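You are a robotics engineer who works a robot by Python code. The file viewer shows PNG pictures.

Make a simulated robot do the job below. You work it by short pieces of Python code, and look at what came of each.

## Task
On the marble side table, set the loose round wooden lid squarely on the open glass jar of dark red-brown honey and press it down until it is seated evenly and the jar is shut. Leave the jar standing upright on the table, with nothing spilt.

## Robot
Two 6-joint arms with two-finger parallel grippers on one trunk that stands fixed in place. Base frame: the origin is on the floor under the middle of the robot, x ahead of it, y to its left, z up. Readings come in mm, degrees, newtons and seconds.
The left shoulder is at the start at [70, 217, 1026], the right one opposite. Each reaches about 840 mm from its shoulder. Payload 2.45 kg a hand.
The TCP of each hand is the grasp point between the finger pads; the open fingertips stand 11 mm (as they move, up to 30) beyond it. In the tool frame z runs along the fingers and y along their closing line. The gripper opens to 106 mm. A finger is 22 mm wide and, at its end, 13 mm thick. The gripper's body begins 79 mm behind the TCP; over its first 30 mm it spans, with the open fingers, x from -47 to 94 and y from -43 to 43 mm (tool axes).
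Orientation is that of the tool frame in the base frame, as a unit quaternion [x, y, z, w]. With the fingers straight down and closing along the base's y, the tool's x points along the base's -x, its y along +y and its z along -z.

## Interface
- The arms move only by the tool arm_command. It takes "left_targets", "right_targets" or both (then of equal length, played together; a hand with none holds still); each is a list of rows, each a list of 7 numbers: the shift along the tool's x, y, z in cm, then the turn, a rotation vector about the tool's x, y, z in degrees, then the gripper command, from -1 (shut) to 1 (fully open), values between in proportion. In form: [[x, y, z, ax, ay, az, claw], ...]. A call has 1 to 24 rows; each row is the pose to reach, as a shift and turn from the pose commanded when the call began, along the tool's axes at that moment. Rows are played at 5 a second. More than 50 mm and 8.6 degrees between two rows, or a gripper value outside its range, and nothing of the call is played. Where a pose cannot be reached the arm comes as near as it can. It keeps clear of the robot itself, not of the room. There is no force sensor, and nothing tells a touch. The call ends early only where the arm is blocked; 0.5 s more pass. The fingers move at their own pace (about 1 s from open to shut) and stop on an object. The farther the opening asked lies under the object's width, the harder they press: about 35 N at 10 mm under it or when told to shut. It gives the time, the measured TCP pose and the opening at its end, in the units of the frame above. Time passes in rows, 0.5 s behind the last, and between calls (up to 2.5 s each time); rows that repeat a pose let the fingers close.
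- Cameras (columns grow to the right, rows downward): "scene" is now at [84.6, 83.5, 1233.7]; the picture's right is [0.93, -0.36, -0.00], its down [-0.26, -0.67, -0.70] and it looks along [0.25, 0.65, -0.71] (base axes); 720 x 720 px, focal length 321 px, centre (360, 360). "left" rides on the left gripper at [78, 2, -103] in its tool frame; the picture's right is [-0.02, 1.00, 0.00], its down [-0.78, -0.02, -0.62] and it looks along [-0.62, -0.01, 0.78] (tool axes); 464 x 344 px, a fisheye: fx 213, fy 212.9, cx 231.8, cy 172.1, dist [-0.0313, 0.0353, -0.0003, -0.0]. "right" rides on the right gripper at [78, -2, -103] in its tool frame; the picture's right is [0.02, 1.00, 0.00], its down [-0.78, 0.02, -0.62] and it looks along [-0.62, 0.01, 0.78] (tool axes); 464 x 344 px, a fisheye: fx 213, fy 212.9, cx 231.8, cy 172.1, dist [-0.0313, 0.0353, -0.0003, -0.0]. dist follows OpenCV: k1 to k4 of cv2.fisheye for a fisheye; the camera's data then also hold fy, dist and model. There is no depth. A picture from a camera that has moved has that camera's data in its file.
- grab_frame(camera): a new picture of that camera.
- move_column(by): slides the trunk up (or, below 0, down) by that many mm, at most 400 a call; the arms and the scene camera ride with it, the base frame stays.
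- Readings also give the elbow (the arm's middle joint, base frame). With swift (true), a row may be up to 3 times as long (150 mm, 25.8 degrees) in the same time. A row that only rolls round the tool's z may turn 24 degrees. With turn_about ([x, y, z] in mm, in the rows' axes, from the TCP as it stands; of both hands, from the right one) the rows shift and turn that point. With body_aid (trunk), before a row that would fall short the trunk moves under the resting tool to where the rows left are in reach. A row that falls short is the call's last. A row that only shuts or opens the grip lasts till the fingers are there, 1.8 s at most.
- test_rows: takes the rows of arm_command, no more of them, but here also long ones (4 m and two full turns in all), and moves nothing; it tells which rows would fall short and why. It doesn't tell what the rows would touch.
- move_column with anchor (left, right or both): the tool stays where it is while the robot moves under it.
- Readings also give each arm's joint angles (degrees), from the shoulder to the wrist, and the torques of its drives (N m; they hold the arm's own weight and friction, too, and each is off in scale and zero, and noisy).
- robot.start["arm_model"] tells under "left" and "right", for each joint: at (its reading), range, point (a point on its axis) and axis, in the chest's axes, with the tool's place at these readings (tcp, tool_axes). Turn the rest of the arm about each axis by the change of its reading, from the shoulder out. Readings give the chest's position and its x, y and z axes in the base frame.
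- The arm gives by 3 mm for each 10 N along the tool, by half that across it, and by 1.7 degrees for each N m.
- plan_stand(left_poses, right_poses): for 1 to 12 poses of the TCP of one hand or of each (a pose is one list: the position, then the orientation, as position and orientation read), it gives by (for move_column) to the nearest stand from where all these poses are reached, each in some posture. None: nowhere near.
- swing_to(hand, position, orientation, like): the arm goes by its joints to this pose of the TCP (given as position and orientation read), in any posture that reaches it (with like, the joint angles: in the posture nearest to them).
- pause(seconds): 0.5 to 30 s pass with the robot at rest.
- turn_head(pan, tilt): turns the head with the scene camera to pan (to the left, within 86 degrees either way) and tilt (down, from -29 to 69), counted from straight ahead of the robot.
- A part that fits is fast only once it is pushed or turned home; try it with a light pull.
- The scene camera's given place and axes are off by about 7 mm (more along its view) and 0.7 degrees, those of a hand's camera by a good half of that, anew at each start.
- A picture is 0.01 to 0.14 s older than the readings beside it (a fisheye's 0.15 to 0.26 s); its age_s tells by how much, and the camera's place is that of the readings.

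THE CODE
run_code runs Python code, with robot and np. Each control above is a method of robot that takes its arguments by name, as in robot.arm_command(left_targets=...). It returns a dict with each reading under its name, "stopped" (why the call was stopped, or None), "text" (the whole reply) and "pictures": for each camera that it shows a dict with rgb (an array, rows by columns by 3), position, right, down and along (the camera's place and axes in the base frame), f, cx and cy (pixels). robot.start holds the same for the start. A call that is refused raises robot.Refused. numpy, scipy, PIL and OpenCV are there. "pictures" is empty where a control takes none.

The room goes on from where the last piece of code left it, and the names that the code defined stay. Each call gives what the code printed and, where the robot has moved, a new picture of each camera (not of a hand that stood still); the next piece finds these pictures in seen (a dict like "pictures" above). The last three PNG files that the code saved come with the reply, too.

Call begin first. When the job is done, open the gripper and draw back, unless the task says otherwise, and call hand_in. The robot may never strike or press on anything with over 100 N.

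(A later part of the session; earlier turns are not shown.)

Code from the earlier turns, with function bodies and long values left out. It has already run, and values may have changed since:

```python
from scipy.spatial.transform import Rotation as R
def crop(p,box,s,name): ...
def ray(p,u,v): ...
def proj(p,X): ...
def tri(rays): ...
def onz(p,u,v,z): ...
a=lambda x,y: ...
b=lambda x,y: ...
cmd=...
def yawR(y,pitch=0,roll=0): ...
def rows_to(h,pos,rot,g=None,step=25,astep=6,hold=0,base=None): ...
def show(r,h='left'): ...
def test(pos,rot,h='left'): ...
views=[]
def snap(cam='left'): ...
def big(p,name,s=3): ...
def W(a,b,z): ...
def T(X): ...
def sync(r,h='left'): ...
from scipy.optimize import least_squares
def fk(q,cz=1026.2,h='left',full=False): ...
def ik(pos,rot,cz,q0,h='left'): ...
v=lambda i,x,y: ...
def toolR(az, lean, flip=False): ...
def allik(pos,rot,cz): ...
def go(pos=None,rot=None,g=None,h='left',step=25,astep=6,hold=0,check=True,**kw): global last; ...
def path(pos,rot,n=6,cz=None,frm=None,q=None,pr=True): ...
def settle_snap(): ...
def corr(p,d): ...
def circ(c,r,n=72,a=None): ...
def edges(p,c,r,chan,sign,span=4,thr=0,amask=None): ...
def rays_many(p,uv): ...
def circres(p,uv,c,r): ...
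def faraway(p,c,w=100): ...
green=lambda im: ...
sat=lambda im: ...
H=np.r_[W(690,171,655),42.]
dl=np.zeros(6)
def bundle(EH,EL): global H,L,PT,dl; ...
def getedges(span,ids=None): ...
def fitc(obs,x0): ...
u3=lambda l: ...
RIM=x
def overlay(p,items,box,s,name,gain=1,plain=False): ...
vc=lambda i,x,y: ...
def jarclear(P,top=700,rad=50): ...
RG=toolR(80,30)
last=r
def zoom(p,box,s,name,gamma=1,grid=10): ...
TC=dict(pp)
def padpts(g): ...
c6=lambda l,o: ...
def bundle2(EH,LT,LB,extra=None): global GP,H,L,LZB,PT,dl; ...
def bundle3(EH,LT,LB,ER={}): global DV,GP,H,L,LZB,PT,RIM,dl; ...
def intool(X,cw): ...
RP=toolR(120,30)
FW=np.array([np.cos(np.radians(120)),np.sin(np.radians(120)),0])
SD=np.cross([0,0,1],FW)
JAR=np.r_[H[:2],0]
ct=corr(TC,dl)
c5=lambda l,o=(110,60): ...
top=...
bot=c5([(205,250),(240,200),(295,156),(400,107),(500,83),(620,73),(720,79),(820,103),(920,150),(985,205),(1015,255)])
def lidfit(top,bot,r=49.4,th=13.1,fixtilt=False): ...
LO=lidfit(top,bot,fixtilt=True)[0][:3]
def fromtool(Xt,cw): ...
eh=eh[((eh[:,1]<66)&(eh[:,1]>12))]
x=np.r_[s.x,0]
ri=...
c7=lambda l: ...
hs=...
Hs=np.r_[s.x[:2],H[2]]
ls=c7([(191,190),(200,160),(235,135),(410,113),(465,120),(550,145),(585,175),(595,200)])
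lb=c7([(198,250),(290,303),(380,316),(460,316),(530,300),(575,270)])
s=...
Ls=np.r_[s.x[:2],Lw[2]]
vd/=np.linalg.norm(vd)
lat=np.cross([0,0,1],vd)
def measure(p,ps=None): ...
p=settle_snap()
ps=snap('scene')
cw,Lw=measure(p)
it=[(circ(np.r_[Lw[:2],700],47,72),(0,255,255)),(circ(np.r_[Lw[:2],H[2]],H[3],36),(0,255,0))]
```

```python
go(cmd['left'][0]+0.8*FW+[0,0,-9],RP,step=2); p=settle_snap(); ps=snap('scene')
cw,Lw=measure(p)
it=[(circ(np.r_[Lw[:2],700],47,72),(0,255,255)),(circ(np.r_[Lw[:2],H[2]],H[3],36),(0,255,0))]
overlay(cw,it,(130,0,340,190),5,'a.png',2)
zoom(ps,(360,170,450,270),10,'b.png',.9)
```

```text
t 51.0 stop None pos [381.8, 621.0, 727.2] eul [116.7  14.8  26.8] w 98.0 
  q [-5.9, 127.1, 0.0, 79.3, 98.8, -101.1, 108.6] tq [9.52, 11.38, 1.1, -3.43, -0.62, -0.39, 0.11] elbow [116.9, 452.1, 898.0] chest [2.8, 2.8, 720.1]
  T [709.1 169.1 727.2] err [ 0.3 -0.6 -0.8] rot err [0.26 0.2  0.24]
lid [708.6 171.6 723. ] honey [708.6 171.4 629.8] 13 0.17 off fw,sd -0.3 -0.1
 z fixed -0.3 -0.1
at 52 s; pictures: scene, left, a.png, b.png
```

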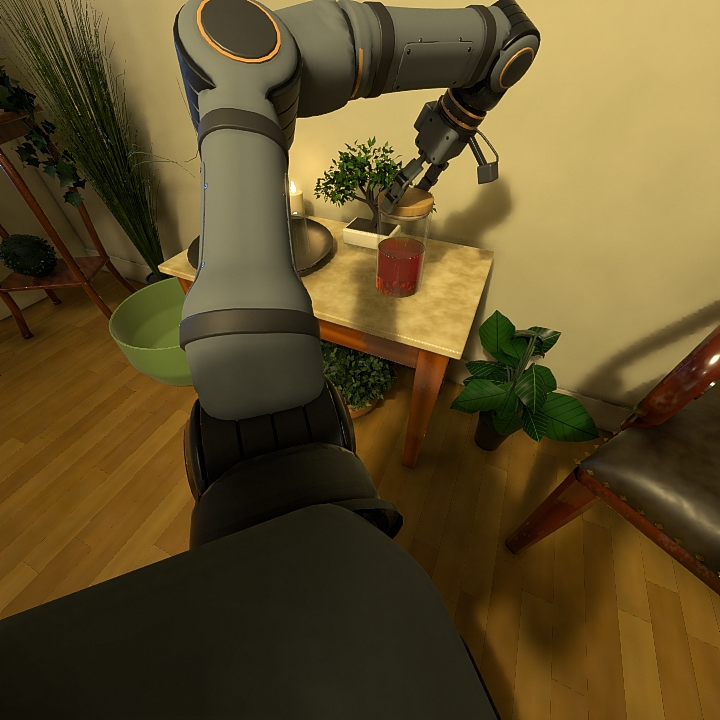

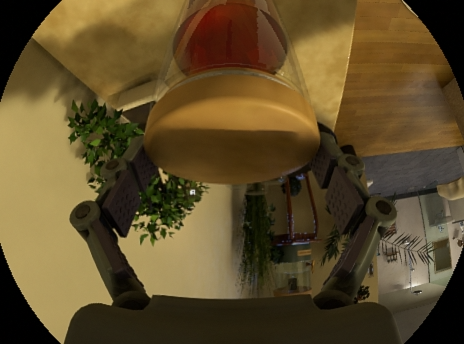

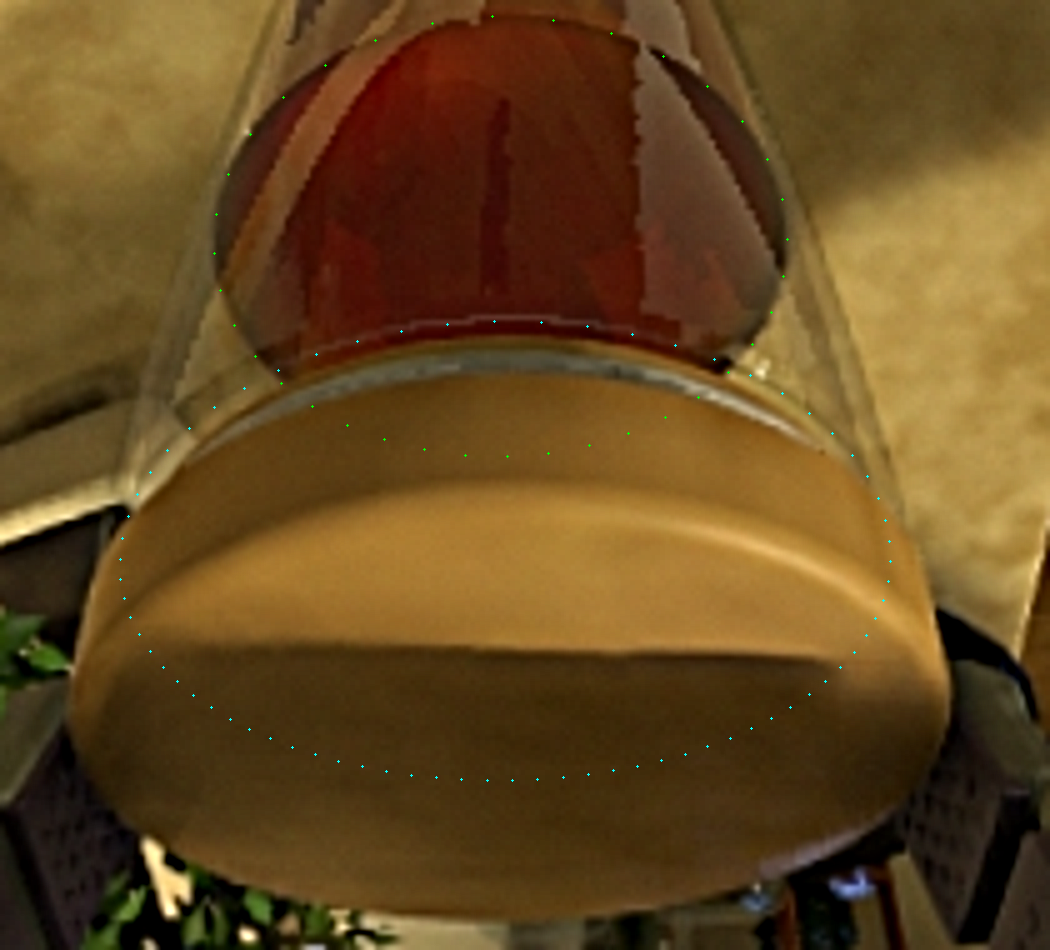

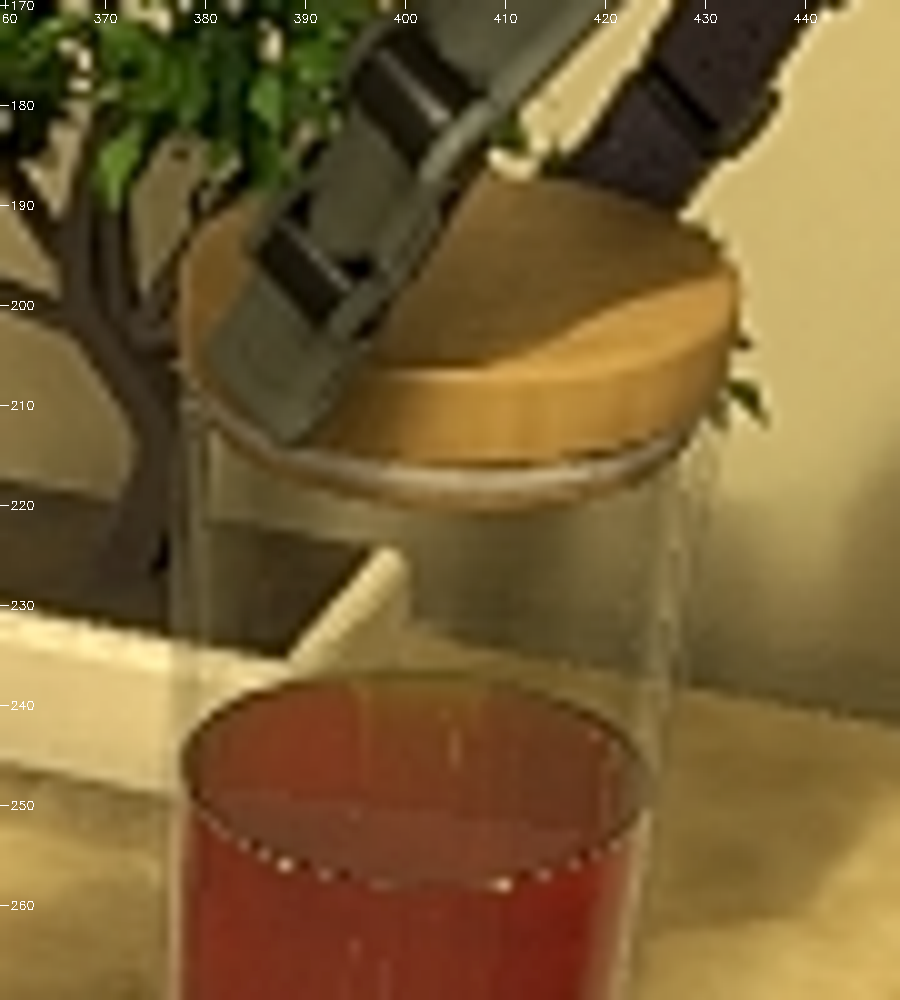

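```python
go(cmd['left'][0]+[0,0,-7],RP,step=1.5); p=settle_snap(); ps=snap('scene')
cw,Lw=measure(p)
overlay(cw,[],(130,0,340,190),5,'a.png',2)
zoom(ps,(360,170,450,270),10,'b.png',.9)
```

```text
t 52.9 stop None pos [379.9, 622.9, 720.9] eul [116.7  14.8  26.8] w 98.0 
  q [-5.8, 126.1, 0.0, 80.1, 97.9, -100.9, 109.3] tq [8.51, 12.54, 1.15, -3.73, -0.48, -0.23, 0.1] elbow [118.6, 460.3, 892.5] chest [2.8, 2.9, 720.1]
  T [709.1 171.8 720.9] err [ 0.3  2.1 -0.1] rot err [0.26 0.2  0.24]
lid [709.1 171.8 715.9] honey [708.5 171.6 629.3] 10 0.18 off fw,sd -0.3 0.6
 z fixed -0.2 0.6
at 53 s; pictures: scene, left, a.png, b.png
```

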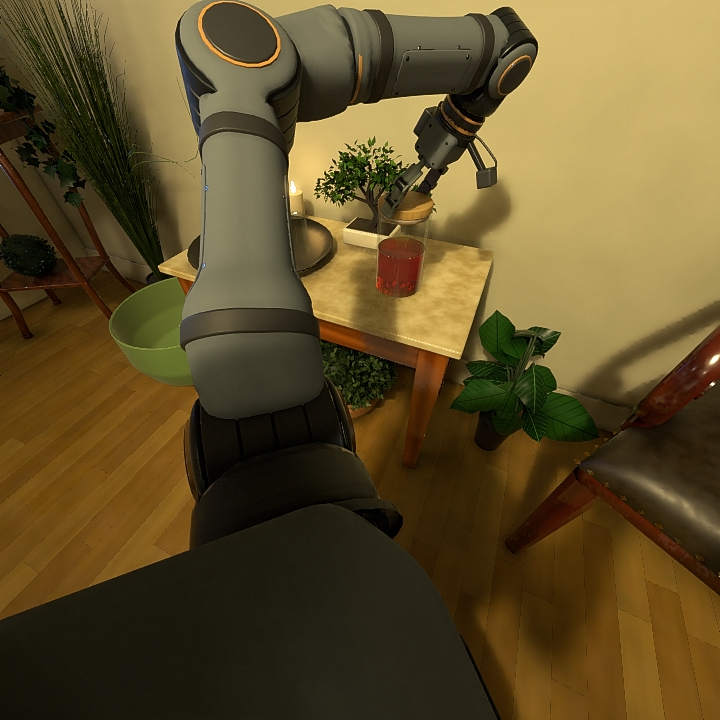

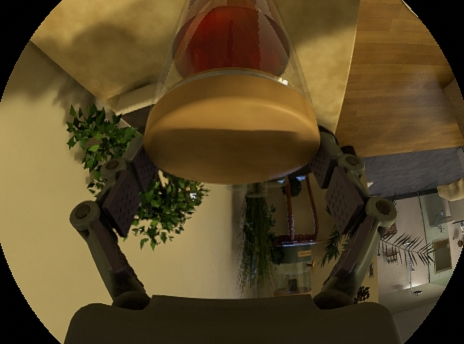

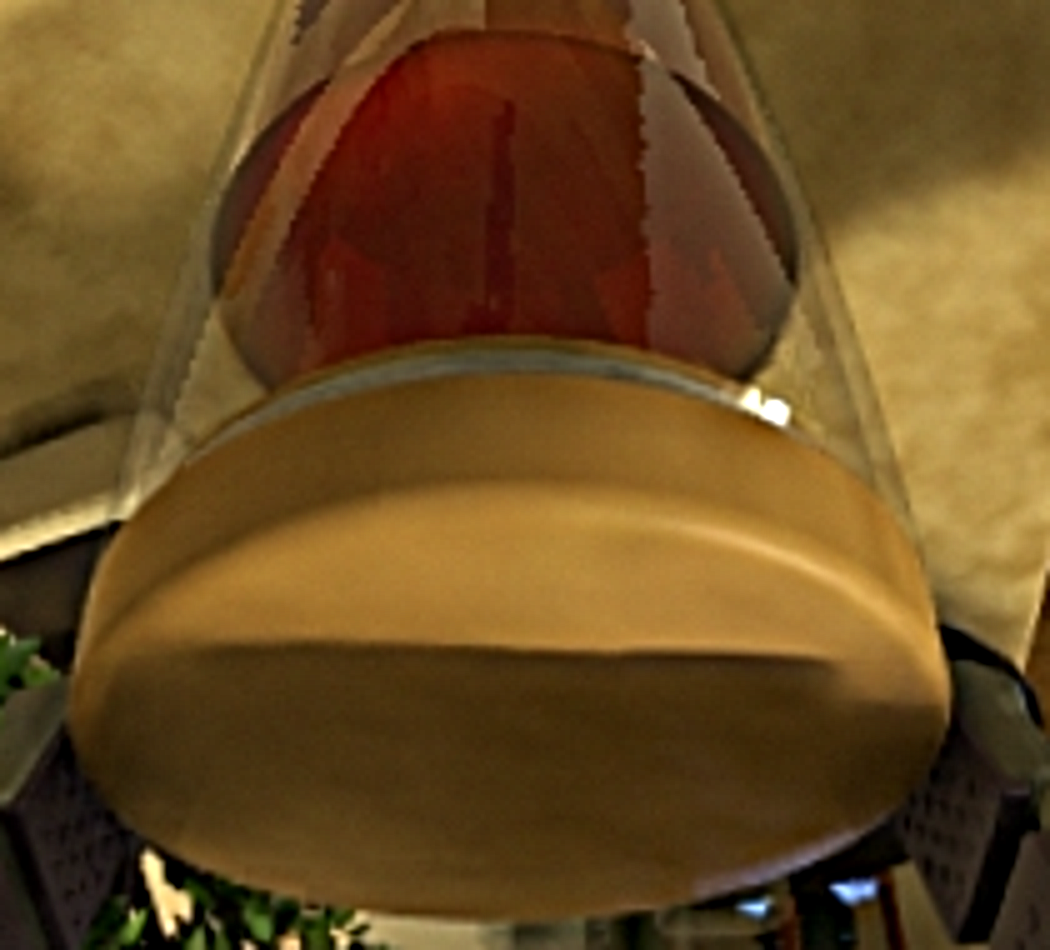

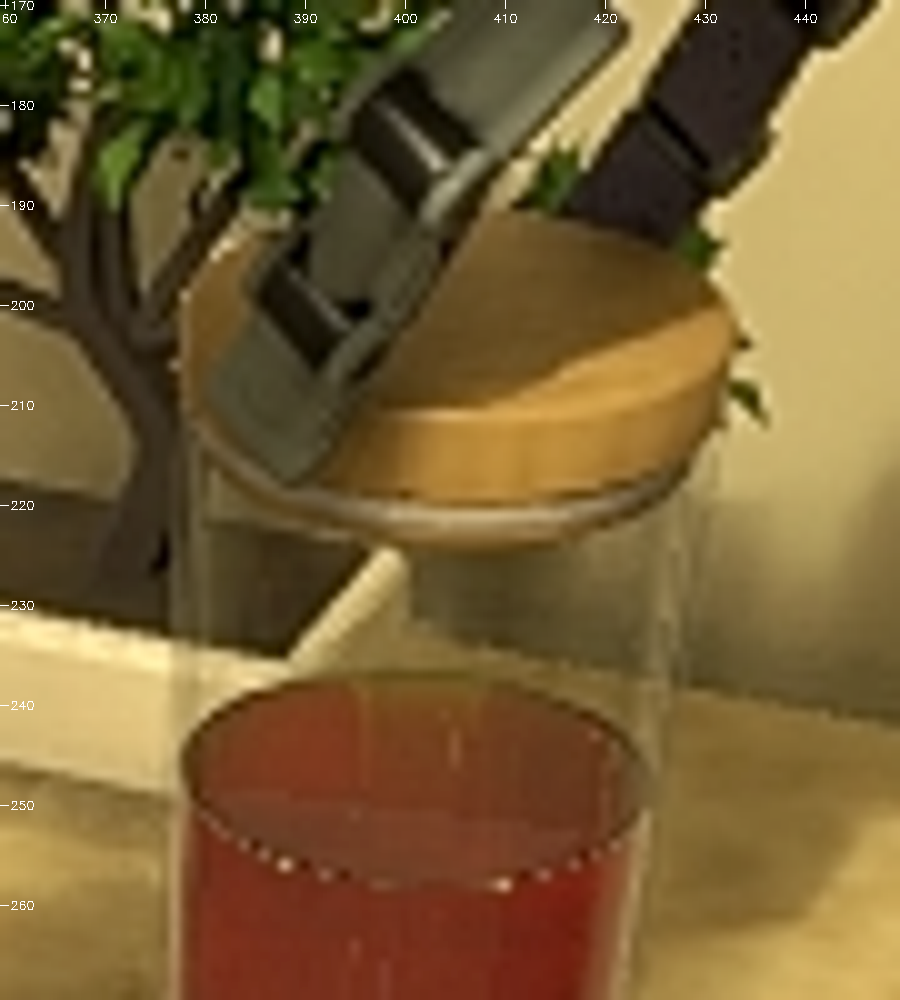

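```python
for k in range(2):
    go(cmd['left'][0]+[0,0,-4],RP,step=1.5); p=settle_snap(); 
    cw,Lw=measure(p)
ps=snap('scene')
overlay(cw,[],(130,0,340,190),5,'a.png',2)
zoom(ps,(360,170,450,270),10,'b.png',.9)
```

```text
t 54.2 stop None pos [380.3, 622.0, 716.8] eul [116.5  14.9  26.8] w 98.0 
  q [-5.9, 125.9, 0.0, 80.1, 97.9, -100.9, 109.4] tq [7.49, 11.11, 1.13, -2.08, 0.23, -0.33, 0.23] elbow [119.5, 458.3, 892.0] chest [2.7, 2.8, 720.2]
  T [708.7 170.9 716.8] err [-0.1  1.2 -0.2] rot err [0.21 0.39 0.13]
lid [709.1 170.4 713.7] honey [708.9 171.  629.6] 8 0.18 off fw,sd 0.5 0.3
 z fixed 0.5 0.3
t 55.5 stop None pos [380.9, 621.8, 718.2] eul [116.7  14.8  26.7] w 98.0 
  q [-6.1, 125.9, 0.0, 80.1, 97.9, -100.8, 109.4] tq [5.22, 6.85, 1.22, -0.67, 0.84, -0.46, 0.27] elbow [118.6, 455.6, 889.5] chest [1.9, 0.4, 719.8]
  T [709.  170.3 718.2] err [0.2 0.6 5.2] rot err [0.16 0.25 0.27]
lid [708.9 170.5 713.8] honey [708.8 171.1 630. ] 8 0.22 off fw,sd 0.5 0.2
 z fixed 0.4 0.2
at 56 s; pictures: scene, a.png, b.png
```

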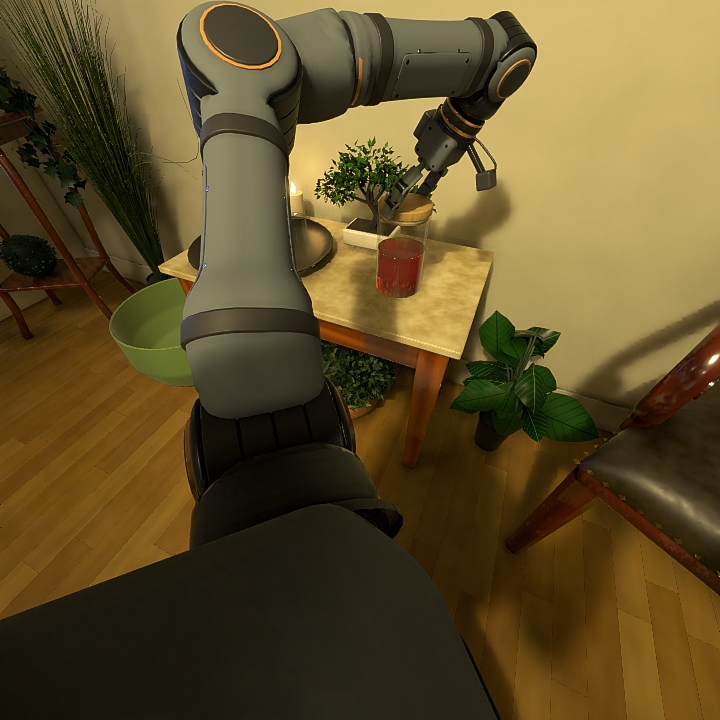

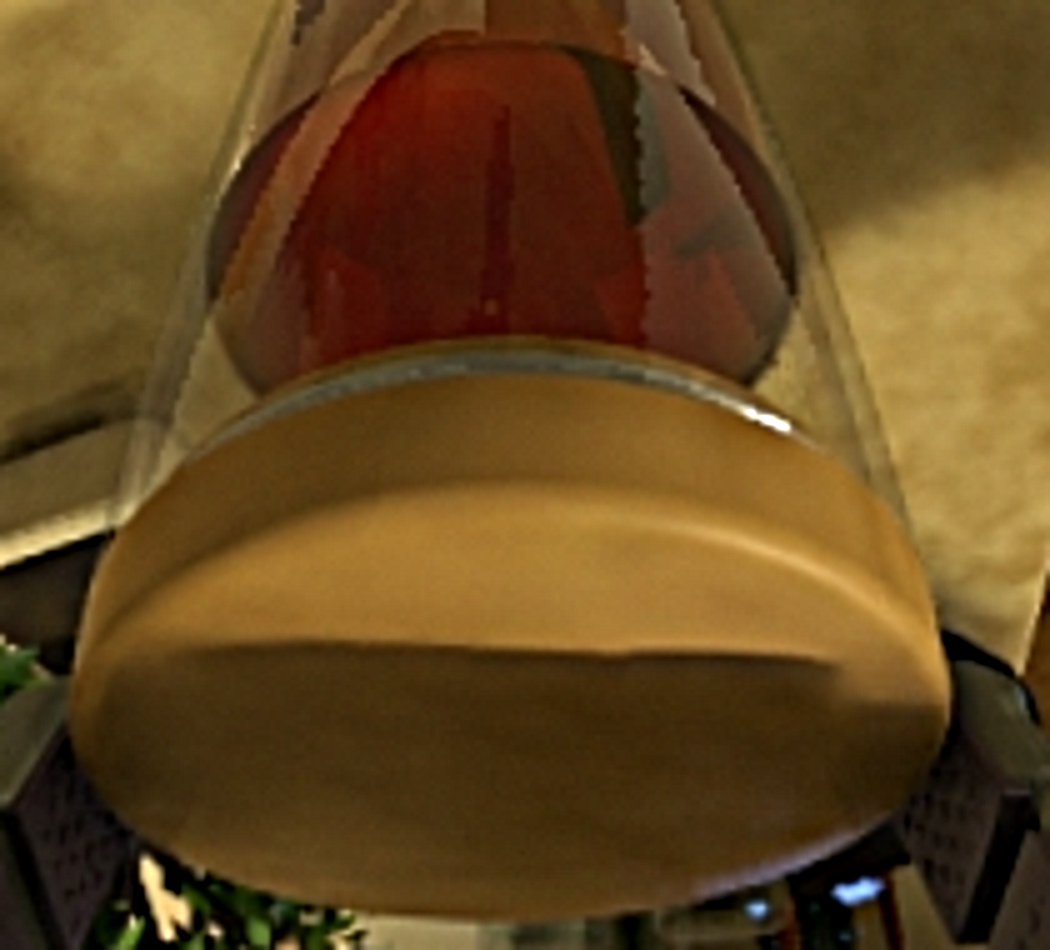

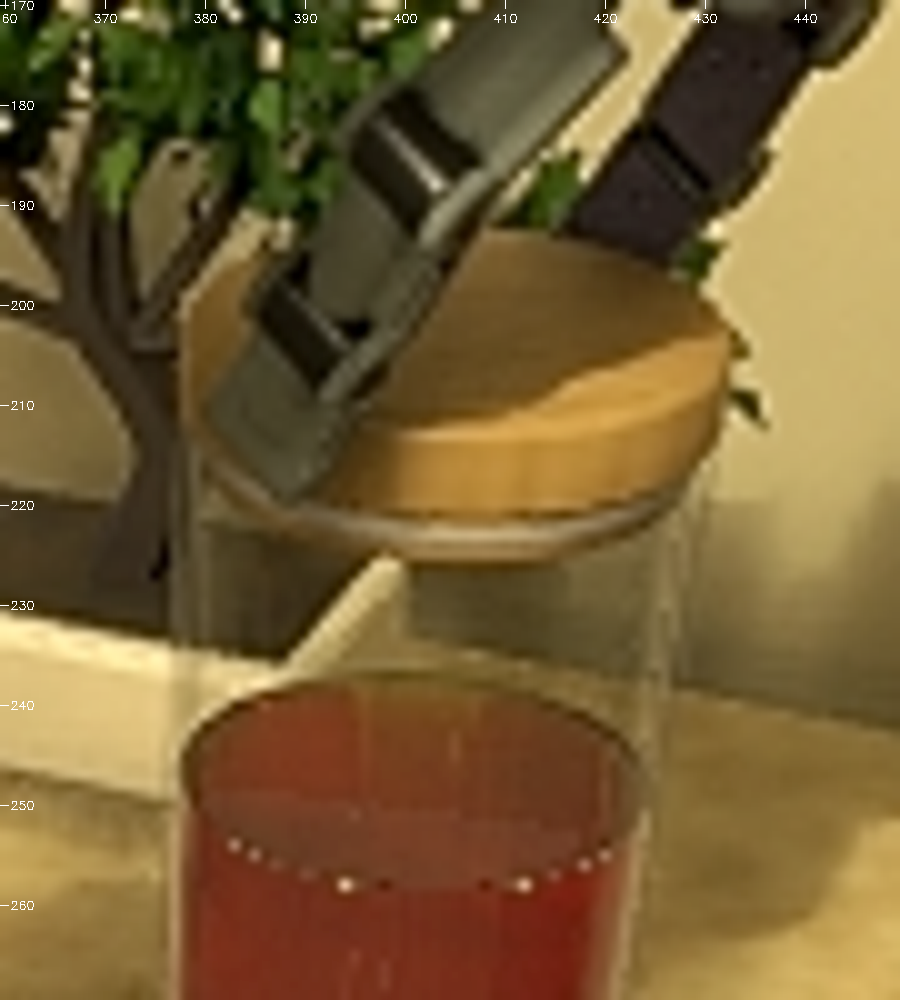

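```python
for k in range(2):
    go(cmd['left'][0]+[0,0,-3.2],RP,step=1.5); p=settle_snap(); 
    cw,Lw=measure(p)
ps=snap('scene')
overlay(cw,[],(130,0,340,190),5,'a.png',2)
zoom(ps,(360,170,450,270),10,'b.png',.9)
```

```text
t 56.8 stop None pos [380.8, 621.8, 717.7] eul [116.5  14.5  27.2] w 98.8 
  q [-5.7, 125.5, 0.0, 80.6, 97.3, -100.6, 109.8] tq [3.81, 4.19, 1.08, 0.42, 1.91, -0.49, 0.28] elbow [116.5, 457.4, 890.6] chest [1.5, -0.0, 719.7]
  T [708.9 170.4 717.7] err [0.1 0.7 7.9] rot err [ 0.63  0.02 -0.01]
lid [708.4 172.1 713.1] honey [708.  172.1 629.1] 8 0.13 off fw,sd -0.1 0.3
 z fixed 0.1 0.3
t 58.2 stop None pos [381.0, 622.4, 716.8] eul [116.7  14.2  27.4] w 98.8 
  q [-5.4, 125.1, 0.0, 81.0, 96.7, -100.5, 110.3] tq [1.97, 2.49, 1.17, 1.42, 2.63, -0.3, 0.21] elbow [115.8, 460.6, 889.3] chest [2.6, -0.0, 720.2]
  T [709.5 170.7 716.8] err [ 0.7  1.  10.2] rot err [ 0.83 -0.35 -0.02]
lid [709.1 171.1 711.8] honey [709.1 171.  629.9] 8 0.21 off fw,sd -0.1 -0.0
 z fixed -0.2 -0.0
at 59 s; pictures: scene, a.png, b.png
```

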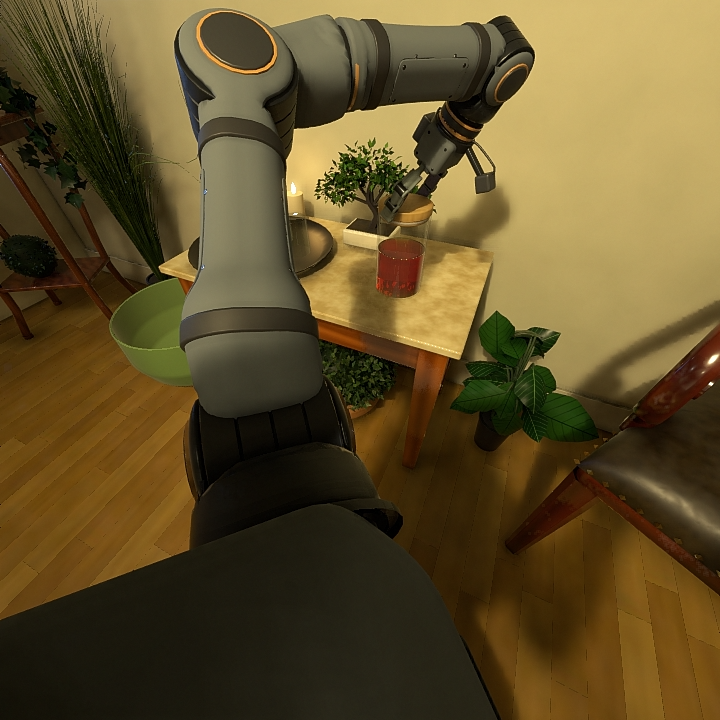

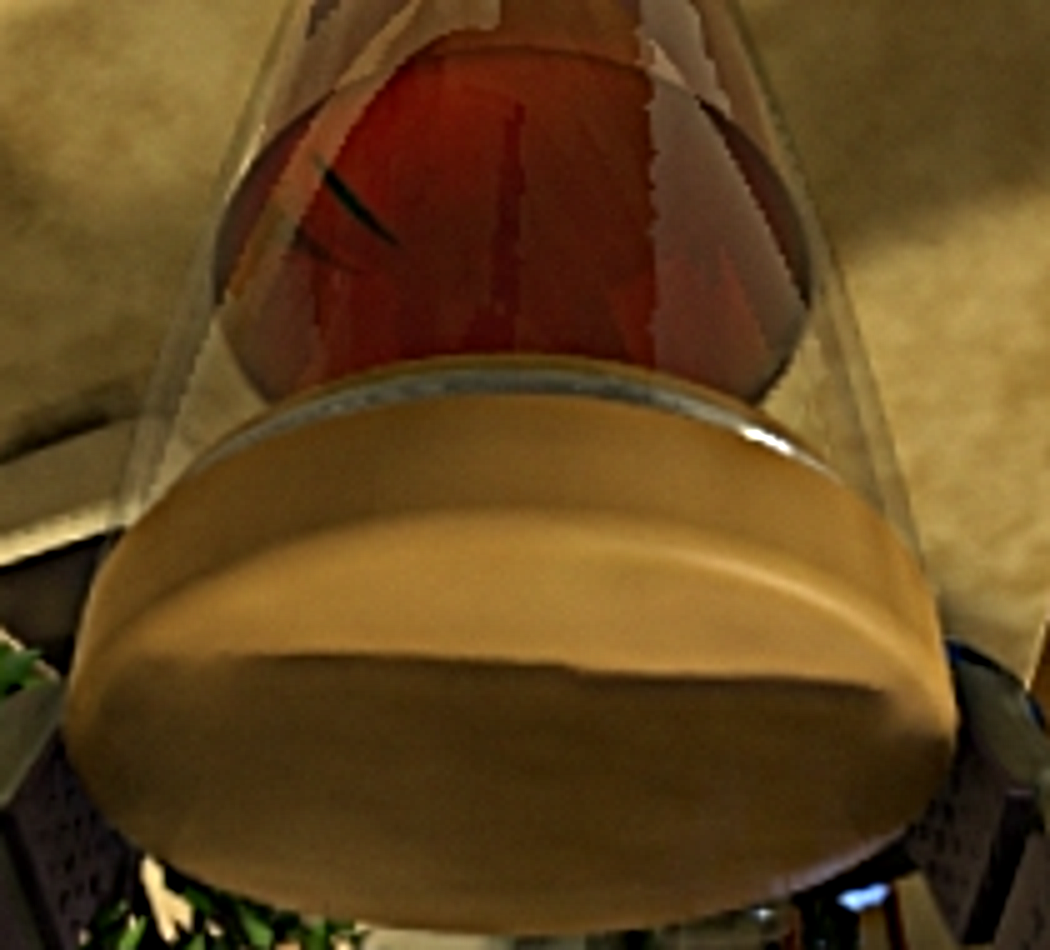

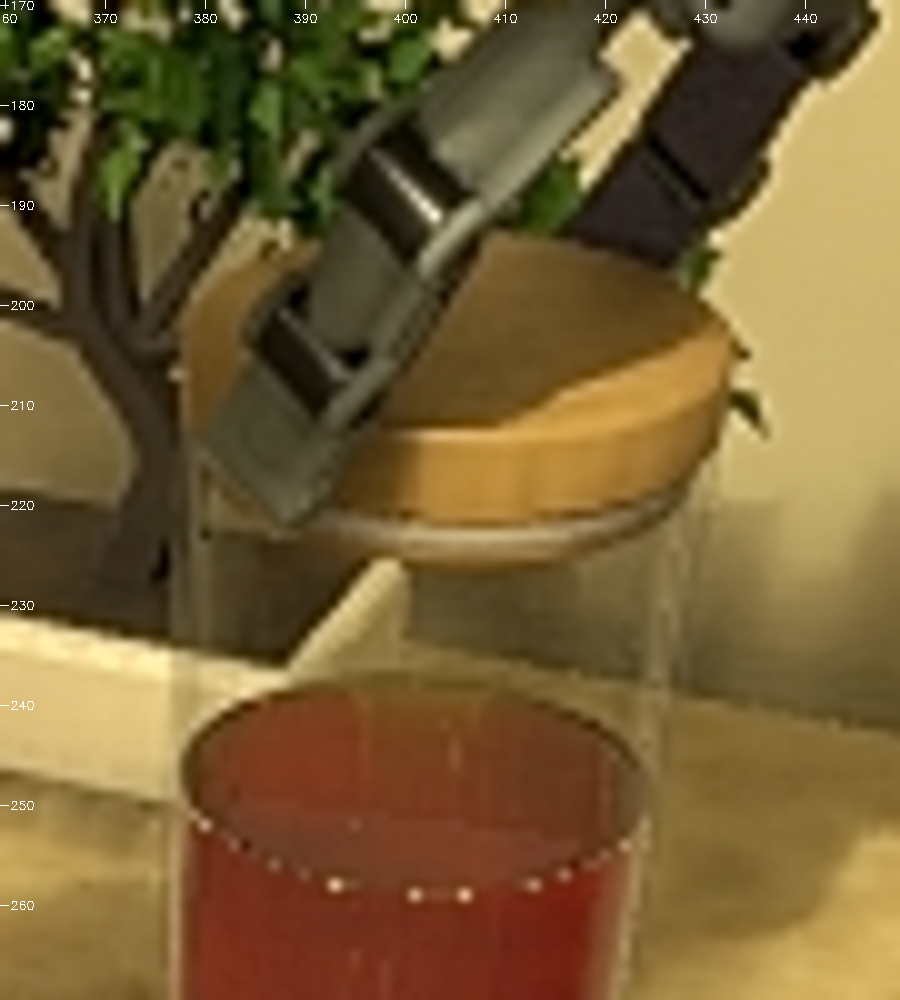

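```python
go(cmd['left'][0]+[0,0,10],RP,step=3)
go(g=1.0,hold=4)
AXP=RP.apply([0,0,1])
go(cmd['left'][0]-AXP*25+[0,0,5],RP,step=6); p=settle_snap(); pa=p
go(cmd['left'][0]-FW*50+[0,0,5],RP,step=12); p=settle_snap(); ps=snap('scene'); ps_before=ps
overlay(corr(pa,dl),[],(130,0,340,190),5,'a.png',2)
overlay(corr(p,dl),[],(130,0,340,190),5,'c.png',2)
zoom(ps,(360,170,450,310),8,'b.png',.9); print(len(views))
```

```text
t 59.7 stop None pos [381.5, 622.2, 715.0] eul [117.   14.1  26.8] w 98.8 
  q [-5.0, 125.0, 0.0, 81.0, 97.0, -100.6, 110.4] tq [8.55, 12.47, 1.07, -3.6, -0.44, -0.62, -0.09] elbow [113.8, 458.8, 886.2] chest [2.5, 1.0, 720.3]
  T [709.7 170.2 715. ] err [ 0.9  0.5 -1.6] rot err [ 0.38 -0.54  0.22]
t 61.0 stop None pos [380.6, 621.8, 716.7] eul [116.6  14.8  26.5] w 106.2 
  q [-5.6, 125.5, 0.0, 80.5, 97.7, -100.9, 109.7] tq [9.14, 11.25, 1.04, -3.2, -0.5, -0.26, 0.16] elbow [116.4, 459.7, 891.0] chest [2.6, 1.0, 720.6]
  T [708.8 170.6 716.7] err [-0.   0.8  0.1] rot err [-0.01  0.23  0.18]
t 62.4 stop None pos [387.0, 611.0, 742.4] eul [116.6  14.8  26.5] w 106.2 
  q [-7.4, 130.8, 0.0, 77.8, 102.8, -100.8, 108.0] tq [9.61, 11.32, 1.03, -3.97, -0.45, -0.31, 0.1] elbow [122.3, 442.7, 909.8] chest [2.6, 0.9, 720.6]
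  T [705.7 158.4 742.4] err [ 0.1  0.7 -0.9] rot err [-0.01  0.23  0.18]
t 64.5 stop None pos [412.4, 568.4, 747.4] eul [116.7  14.7  26.6] w 106.2 
  q [-12.2, 139.1, 0.0, 78.5, 112.1, -98.0, 111.5] tq [10.77, 9.01, 1.22, -4.56, -0.55, -0.29, 0.17] elbow [146.4, 409.1, 934.9] chest [2.7, 0.8, 720.6]
  T [693.5 110.3 747.4] err [ 0.9  0.9 -0.9] rot err [0.11 0.16 0.25]
28
at 65 s; pictures: scene, left, a.png, c.png, b.png
```

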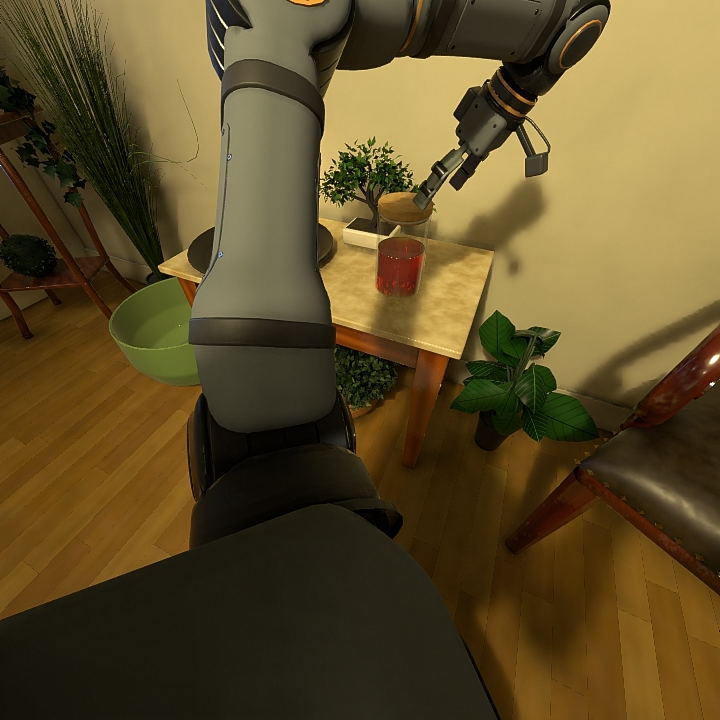

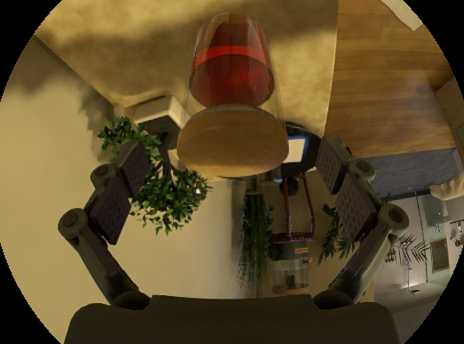

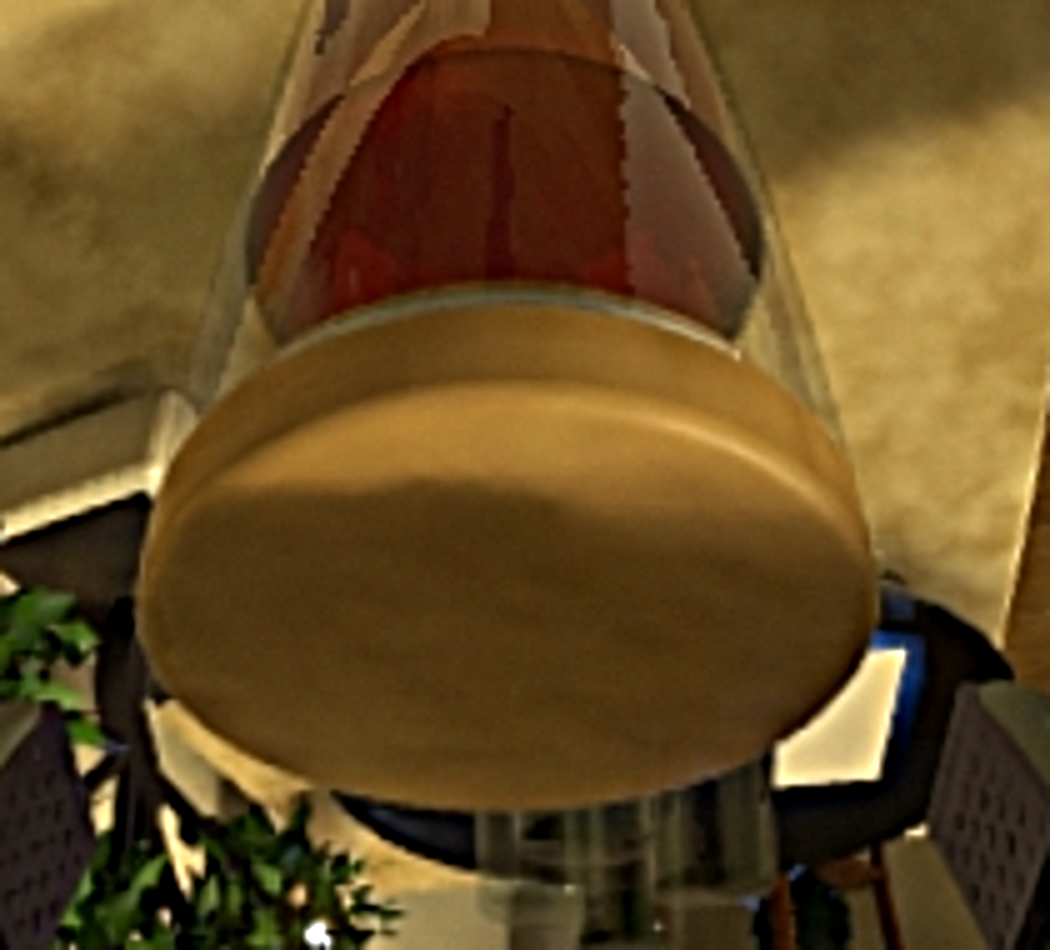

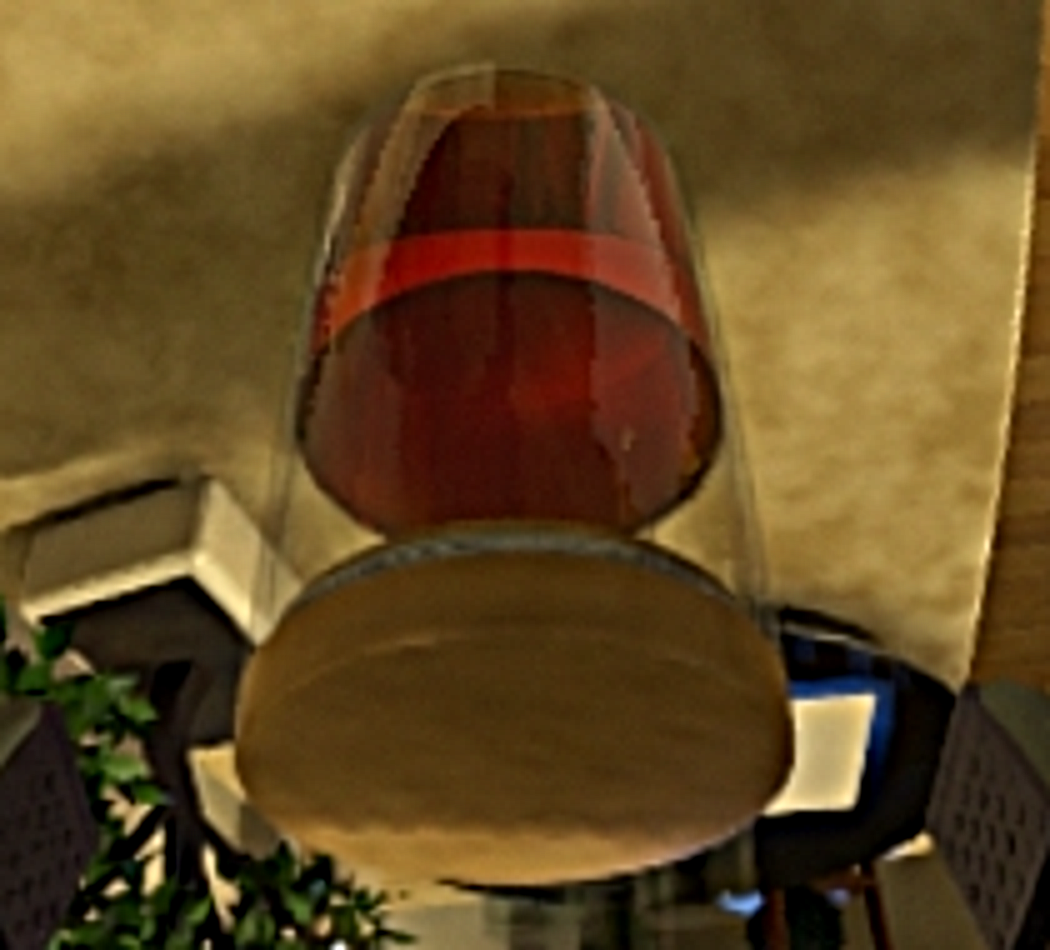

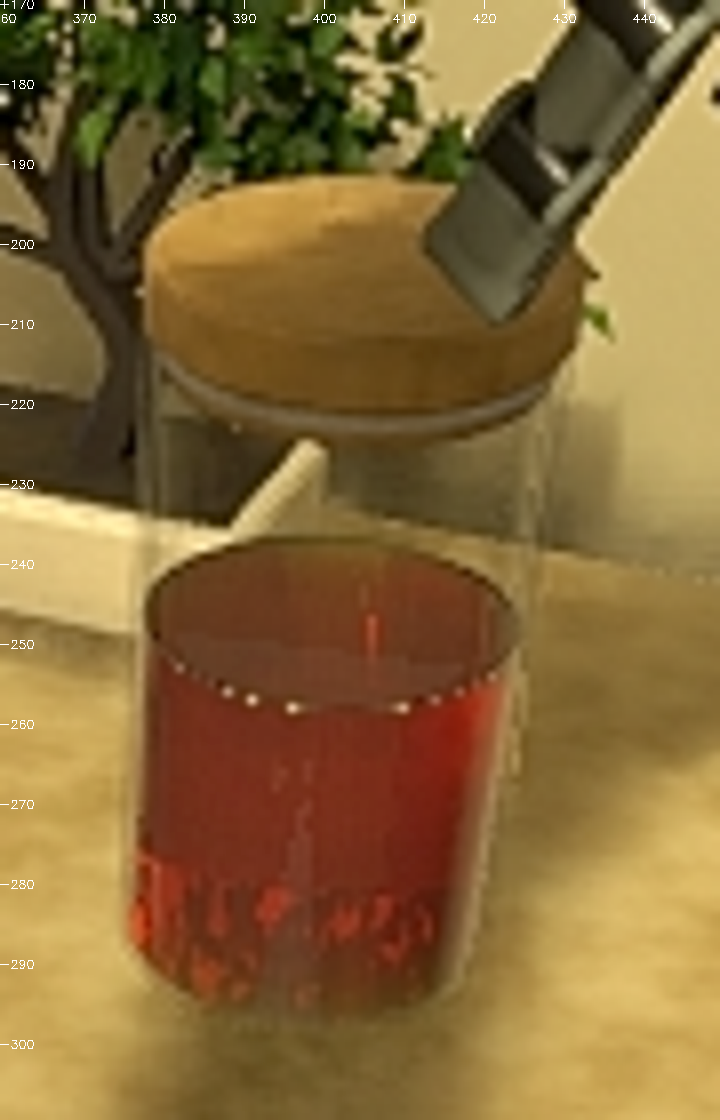

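```python
REF=[cmd['left'][0].copy(),cmd['left'][1]]; p_before=p
RV=toolR(100,0); JC=W(708.6,171.4,0)
C1=W(695,115,790)
ok,q=path(C1,RP); ok2,q=path(JC+[0,0,785],RV,frm=(C1,RP),q=q); ok3,q=path(JC+[0,0,720],RV,frm=(JC+[0,0,785],RV),q=q); print(ok,ok2,ok3)
if ok and ok2 and ok3:
    go(C1,RP,step=15); go(g=-1.0,hold=5)
    go(JC+[0,0,785],RV,step=15,astep=5)
    go(JC+[0,0,752],RV,step=8); p=settle_snap(); ps=snap('scene')
    zoom(ps,(360,140,450,270),8,'b.png',.9); big(p,'a.png')
```

```text
6 [ -13.  142.    0.   71.  115. -101.  105.] 0.0 elb [390. 174. 944.] wr [667.  10. 978.] clr 247.0
   6 [  -8.  128.    0.   52.  126. -105.   70.] 0.0 elb [407. 229. 900.] wr [ 708.  171. 1002.] clr 247.0
   6 [   0.  118.    0.   65.  116. -101.   78.] 0.0 elb [410. 269. 860.] wr [708. 171. 937.] clr 182.0
True True True
t 66.0 stop None pos [408.7, 572.8, 788.9] eul [116.6  14.6  26.6] w 106.2 
  q [-12.3, 142.2, 0.0, 71.9, 114.3, -101.2, 105.7] tq [9.79, 9.45, 1.27, -5.15, -0.59, -0.28, 0.1] elbow [148.1, 397.9, 946.2] chest [2.6, 0.7, 720.6]
  T [694.  116.  788.9] err [-1.   1.  -1.1] rot err [0.   0.09 0.05]
t 68.3 stop None pos [409.7, 573.8, 789.1] eul [116.6  14.7  26.6] w 0.0 
  q [-12.4, 142.2, 0.0, 71.8, 114.2, -101.3, 105.6] tq [10.37, 9.05, 1.15, -4.94, -0.53, -0.24, 0.11] elbow [148.1, 397.9, 946.2] chest [2.7, 0.8, 720.6]
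  T [695.4 116.  789.1] err [ 0.4  1.  -0.9] rot err [0.08 0.17 0.16]
t 70.4 stop None pos [379.7, 623.0, 783.8] eul [ 1.001e+02 -2.000e-01 -1.000e-01] w 0.0 
  q [-6.8, 128.1, 0.0, 53.3, 125.8, -105.4, 70.9] tq [7.72, 12.54, 1.07, -3.23, 0.25, -0.12, 0.09] elbow [121.4, 450.3, 896.9] chest [2.5, 1.1, 720.6]
  T [709.  172.  783.8] err [ 0.4  0.6 -1.2] rot err [-0.06 -0.25  0.14]
t 71.8 stop None pos [378.2, 621.5, 751.5] eul [100.1  -0.2   0. ] w 0.0 
  q [-2.0, 122.9, 0.0, 60.8, 120.4, -103.2, 75.2] tq [7.36, 13.45, 1.18, -2.29, 0.22, 0.07, 0.15] elbow [104.2, 467.1, 879.5] chest [2.5, 1.3, 720.6]
  T [706.9 172.  751.5] err [-1.7  0.6 -0.5] rot err [ 0.01 -0.16  0.14]
at 72 s; pictures: scene, left, b.png, a.png
```

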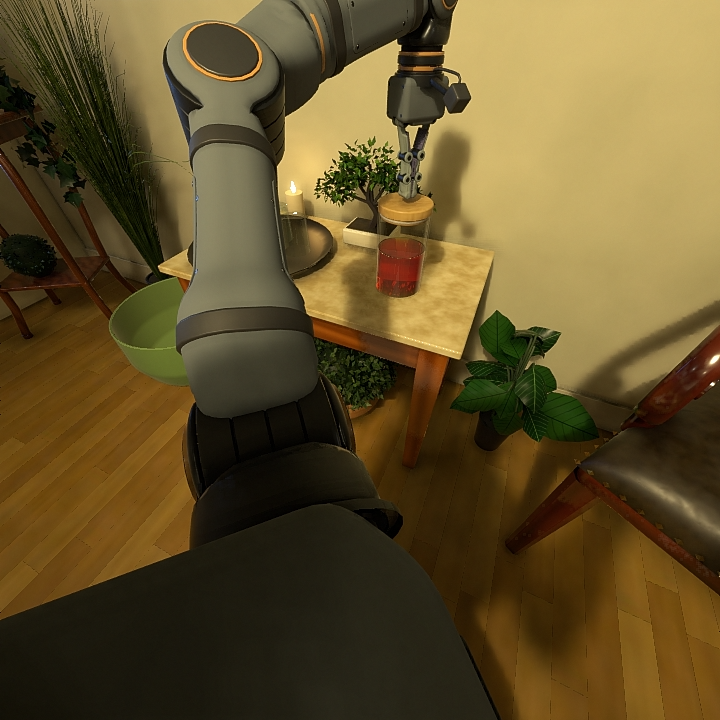

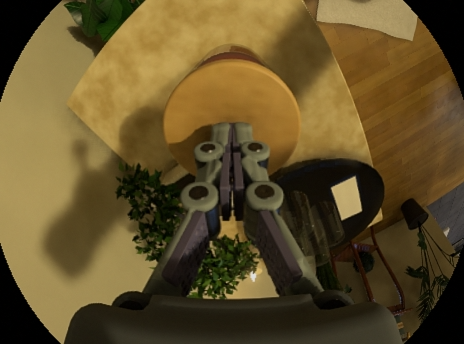

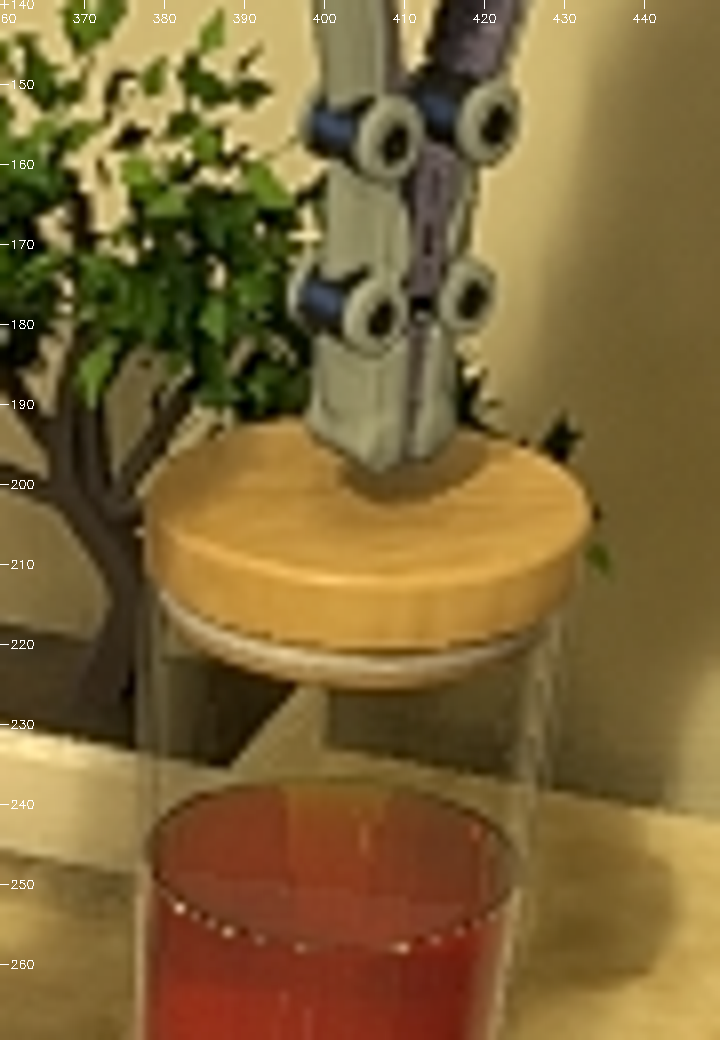

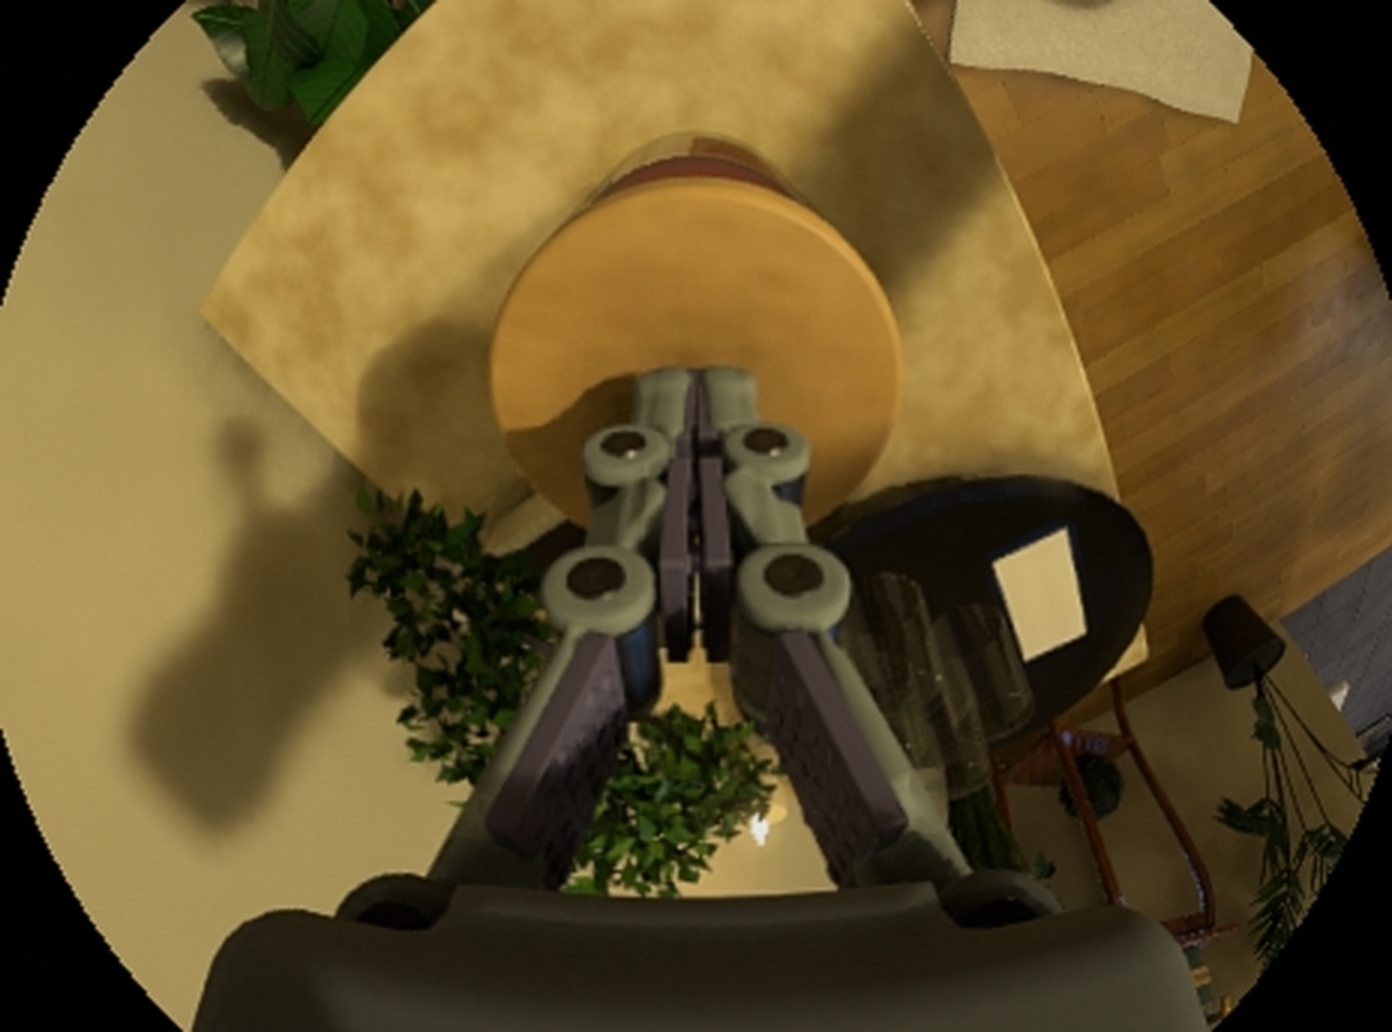

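```python
def jz(q):
    J=[]
    for i in range(7):
        d=np.zeros(7); d[i]=.1; J.append((fk(np.array(q)+d,720)[0]-fk(q,720)[0])[2]/1000/np.radians(.1))
    return np.array(J)
tq0=np.array(last['left_joint torques'])
def press(z):
    global last
    pos=JC+[0,0,z]; rows=rows_to('left',pos,RV,step=2,hold=1)
    r=robot.arm_command(left_targets=rows); last=r
    if r['stopped']: print(r['text']); sync(r); return None
    cmd['left']=[pos,RV]
    J=jz(r['left_joint angles']); F=-(np.array(r['left_joint torques'])-tq0)@J/(J@J)
    p=snap()
    print(z,'T',T(r['left_position']),'lag',round(r['left_position'][2]-z,1),'F',round(F,1),'w',r['left_width'],'camz',p['position'][2].round(1), [l for l in r['text'].split('\n') if 'reach' in l or 'block' in l])
    return F,r['left_position'][2]-z
for z in (746,742,738,734,730,727):
    o=press(z)
    if o is None or o[0]>48 or o[1]>15.5: break
ps=snap('scene'); zoom(ps,(360,140,450,270),8,'b.png',.9)
```

```text
746 T [708.5 172.5 745.2] lag -0.8 F -0.6 w 0.0 camz 847.8 []
742 T [709.1 172.1 742.9] lag 0.9 F 2.0 w 0.0 camz 845.5 []
738 T [708.8 172.1 742.9] lag 4.9 F 11.0 w 0.0 camz 845.5 []
734 T [708.7 172.1 742.9] lag 8.9 F 20.3 w 0.0 camz 845.7 []
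730 T [708.5 172.1 742.9] lag 12.9 F 28.3 w 0.0 camz 844.8 []
727 T [708.5 172.2 741.6] lag 14.6 F 34.2 w 0.0 camz 845.2 []
at 77 s; pictures: scene, left, b.png
```

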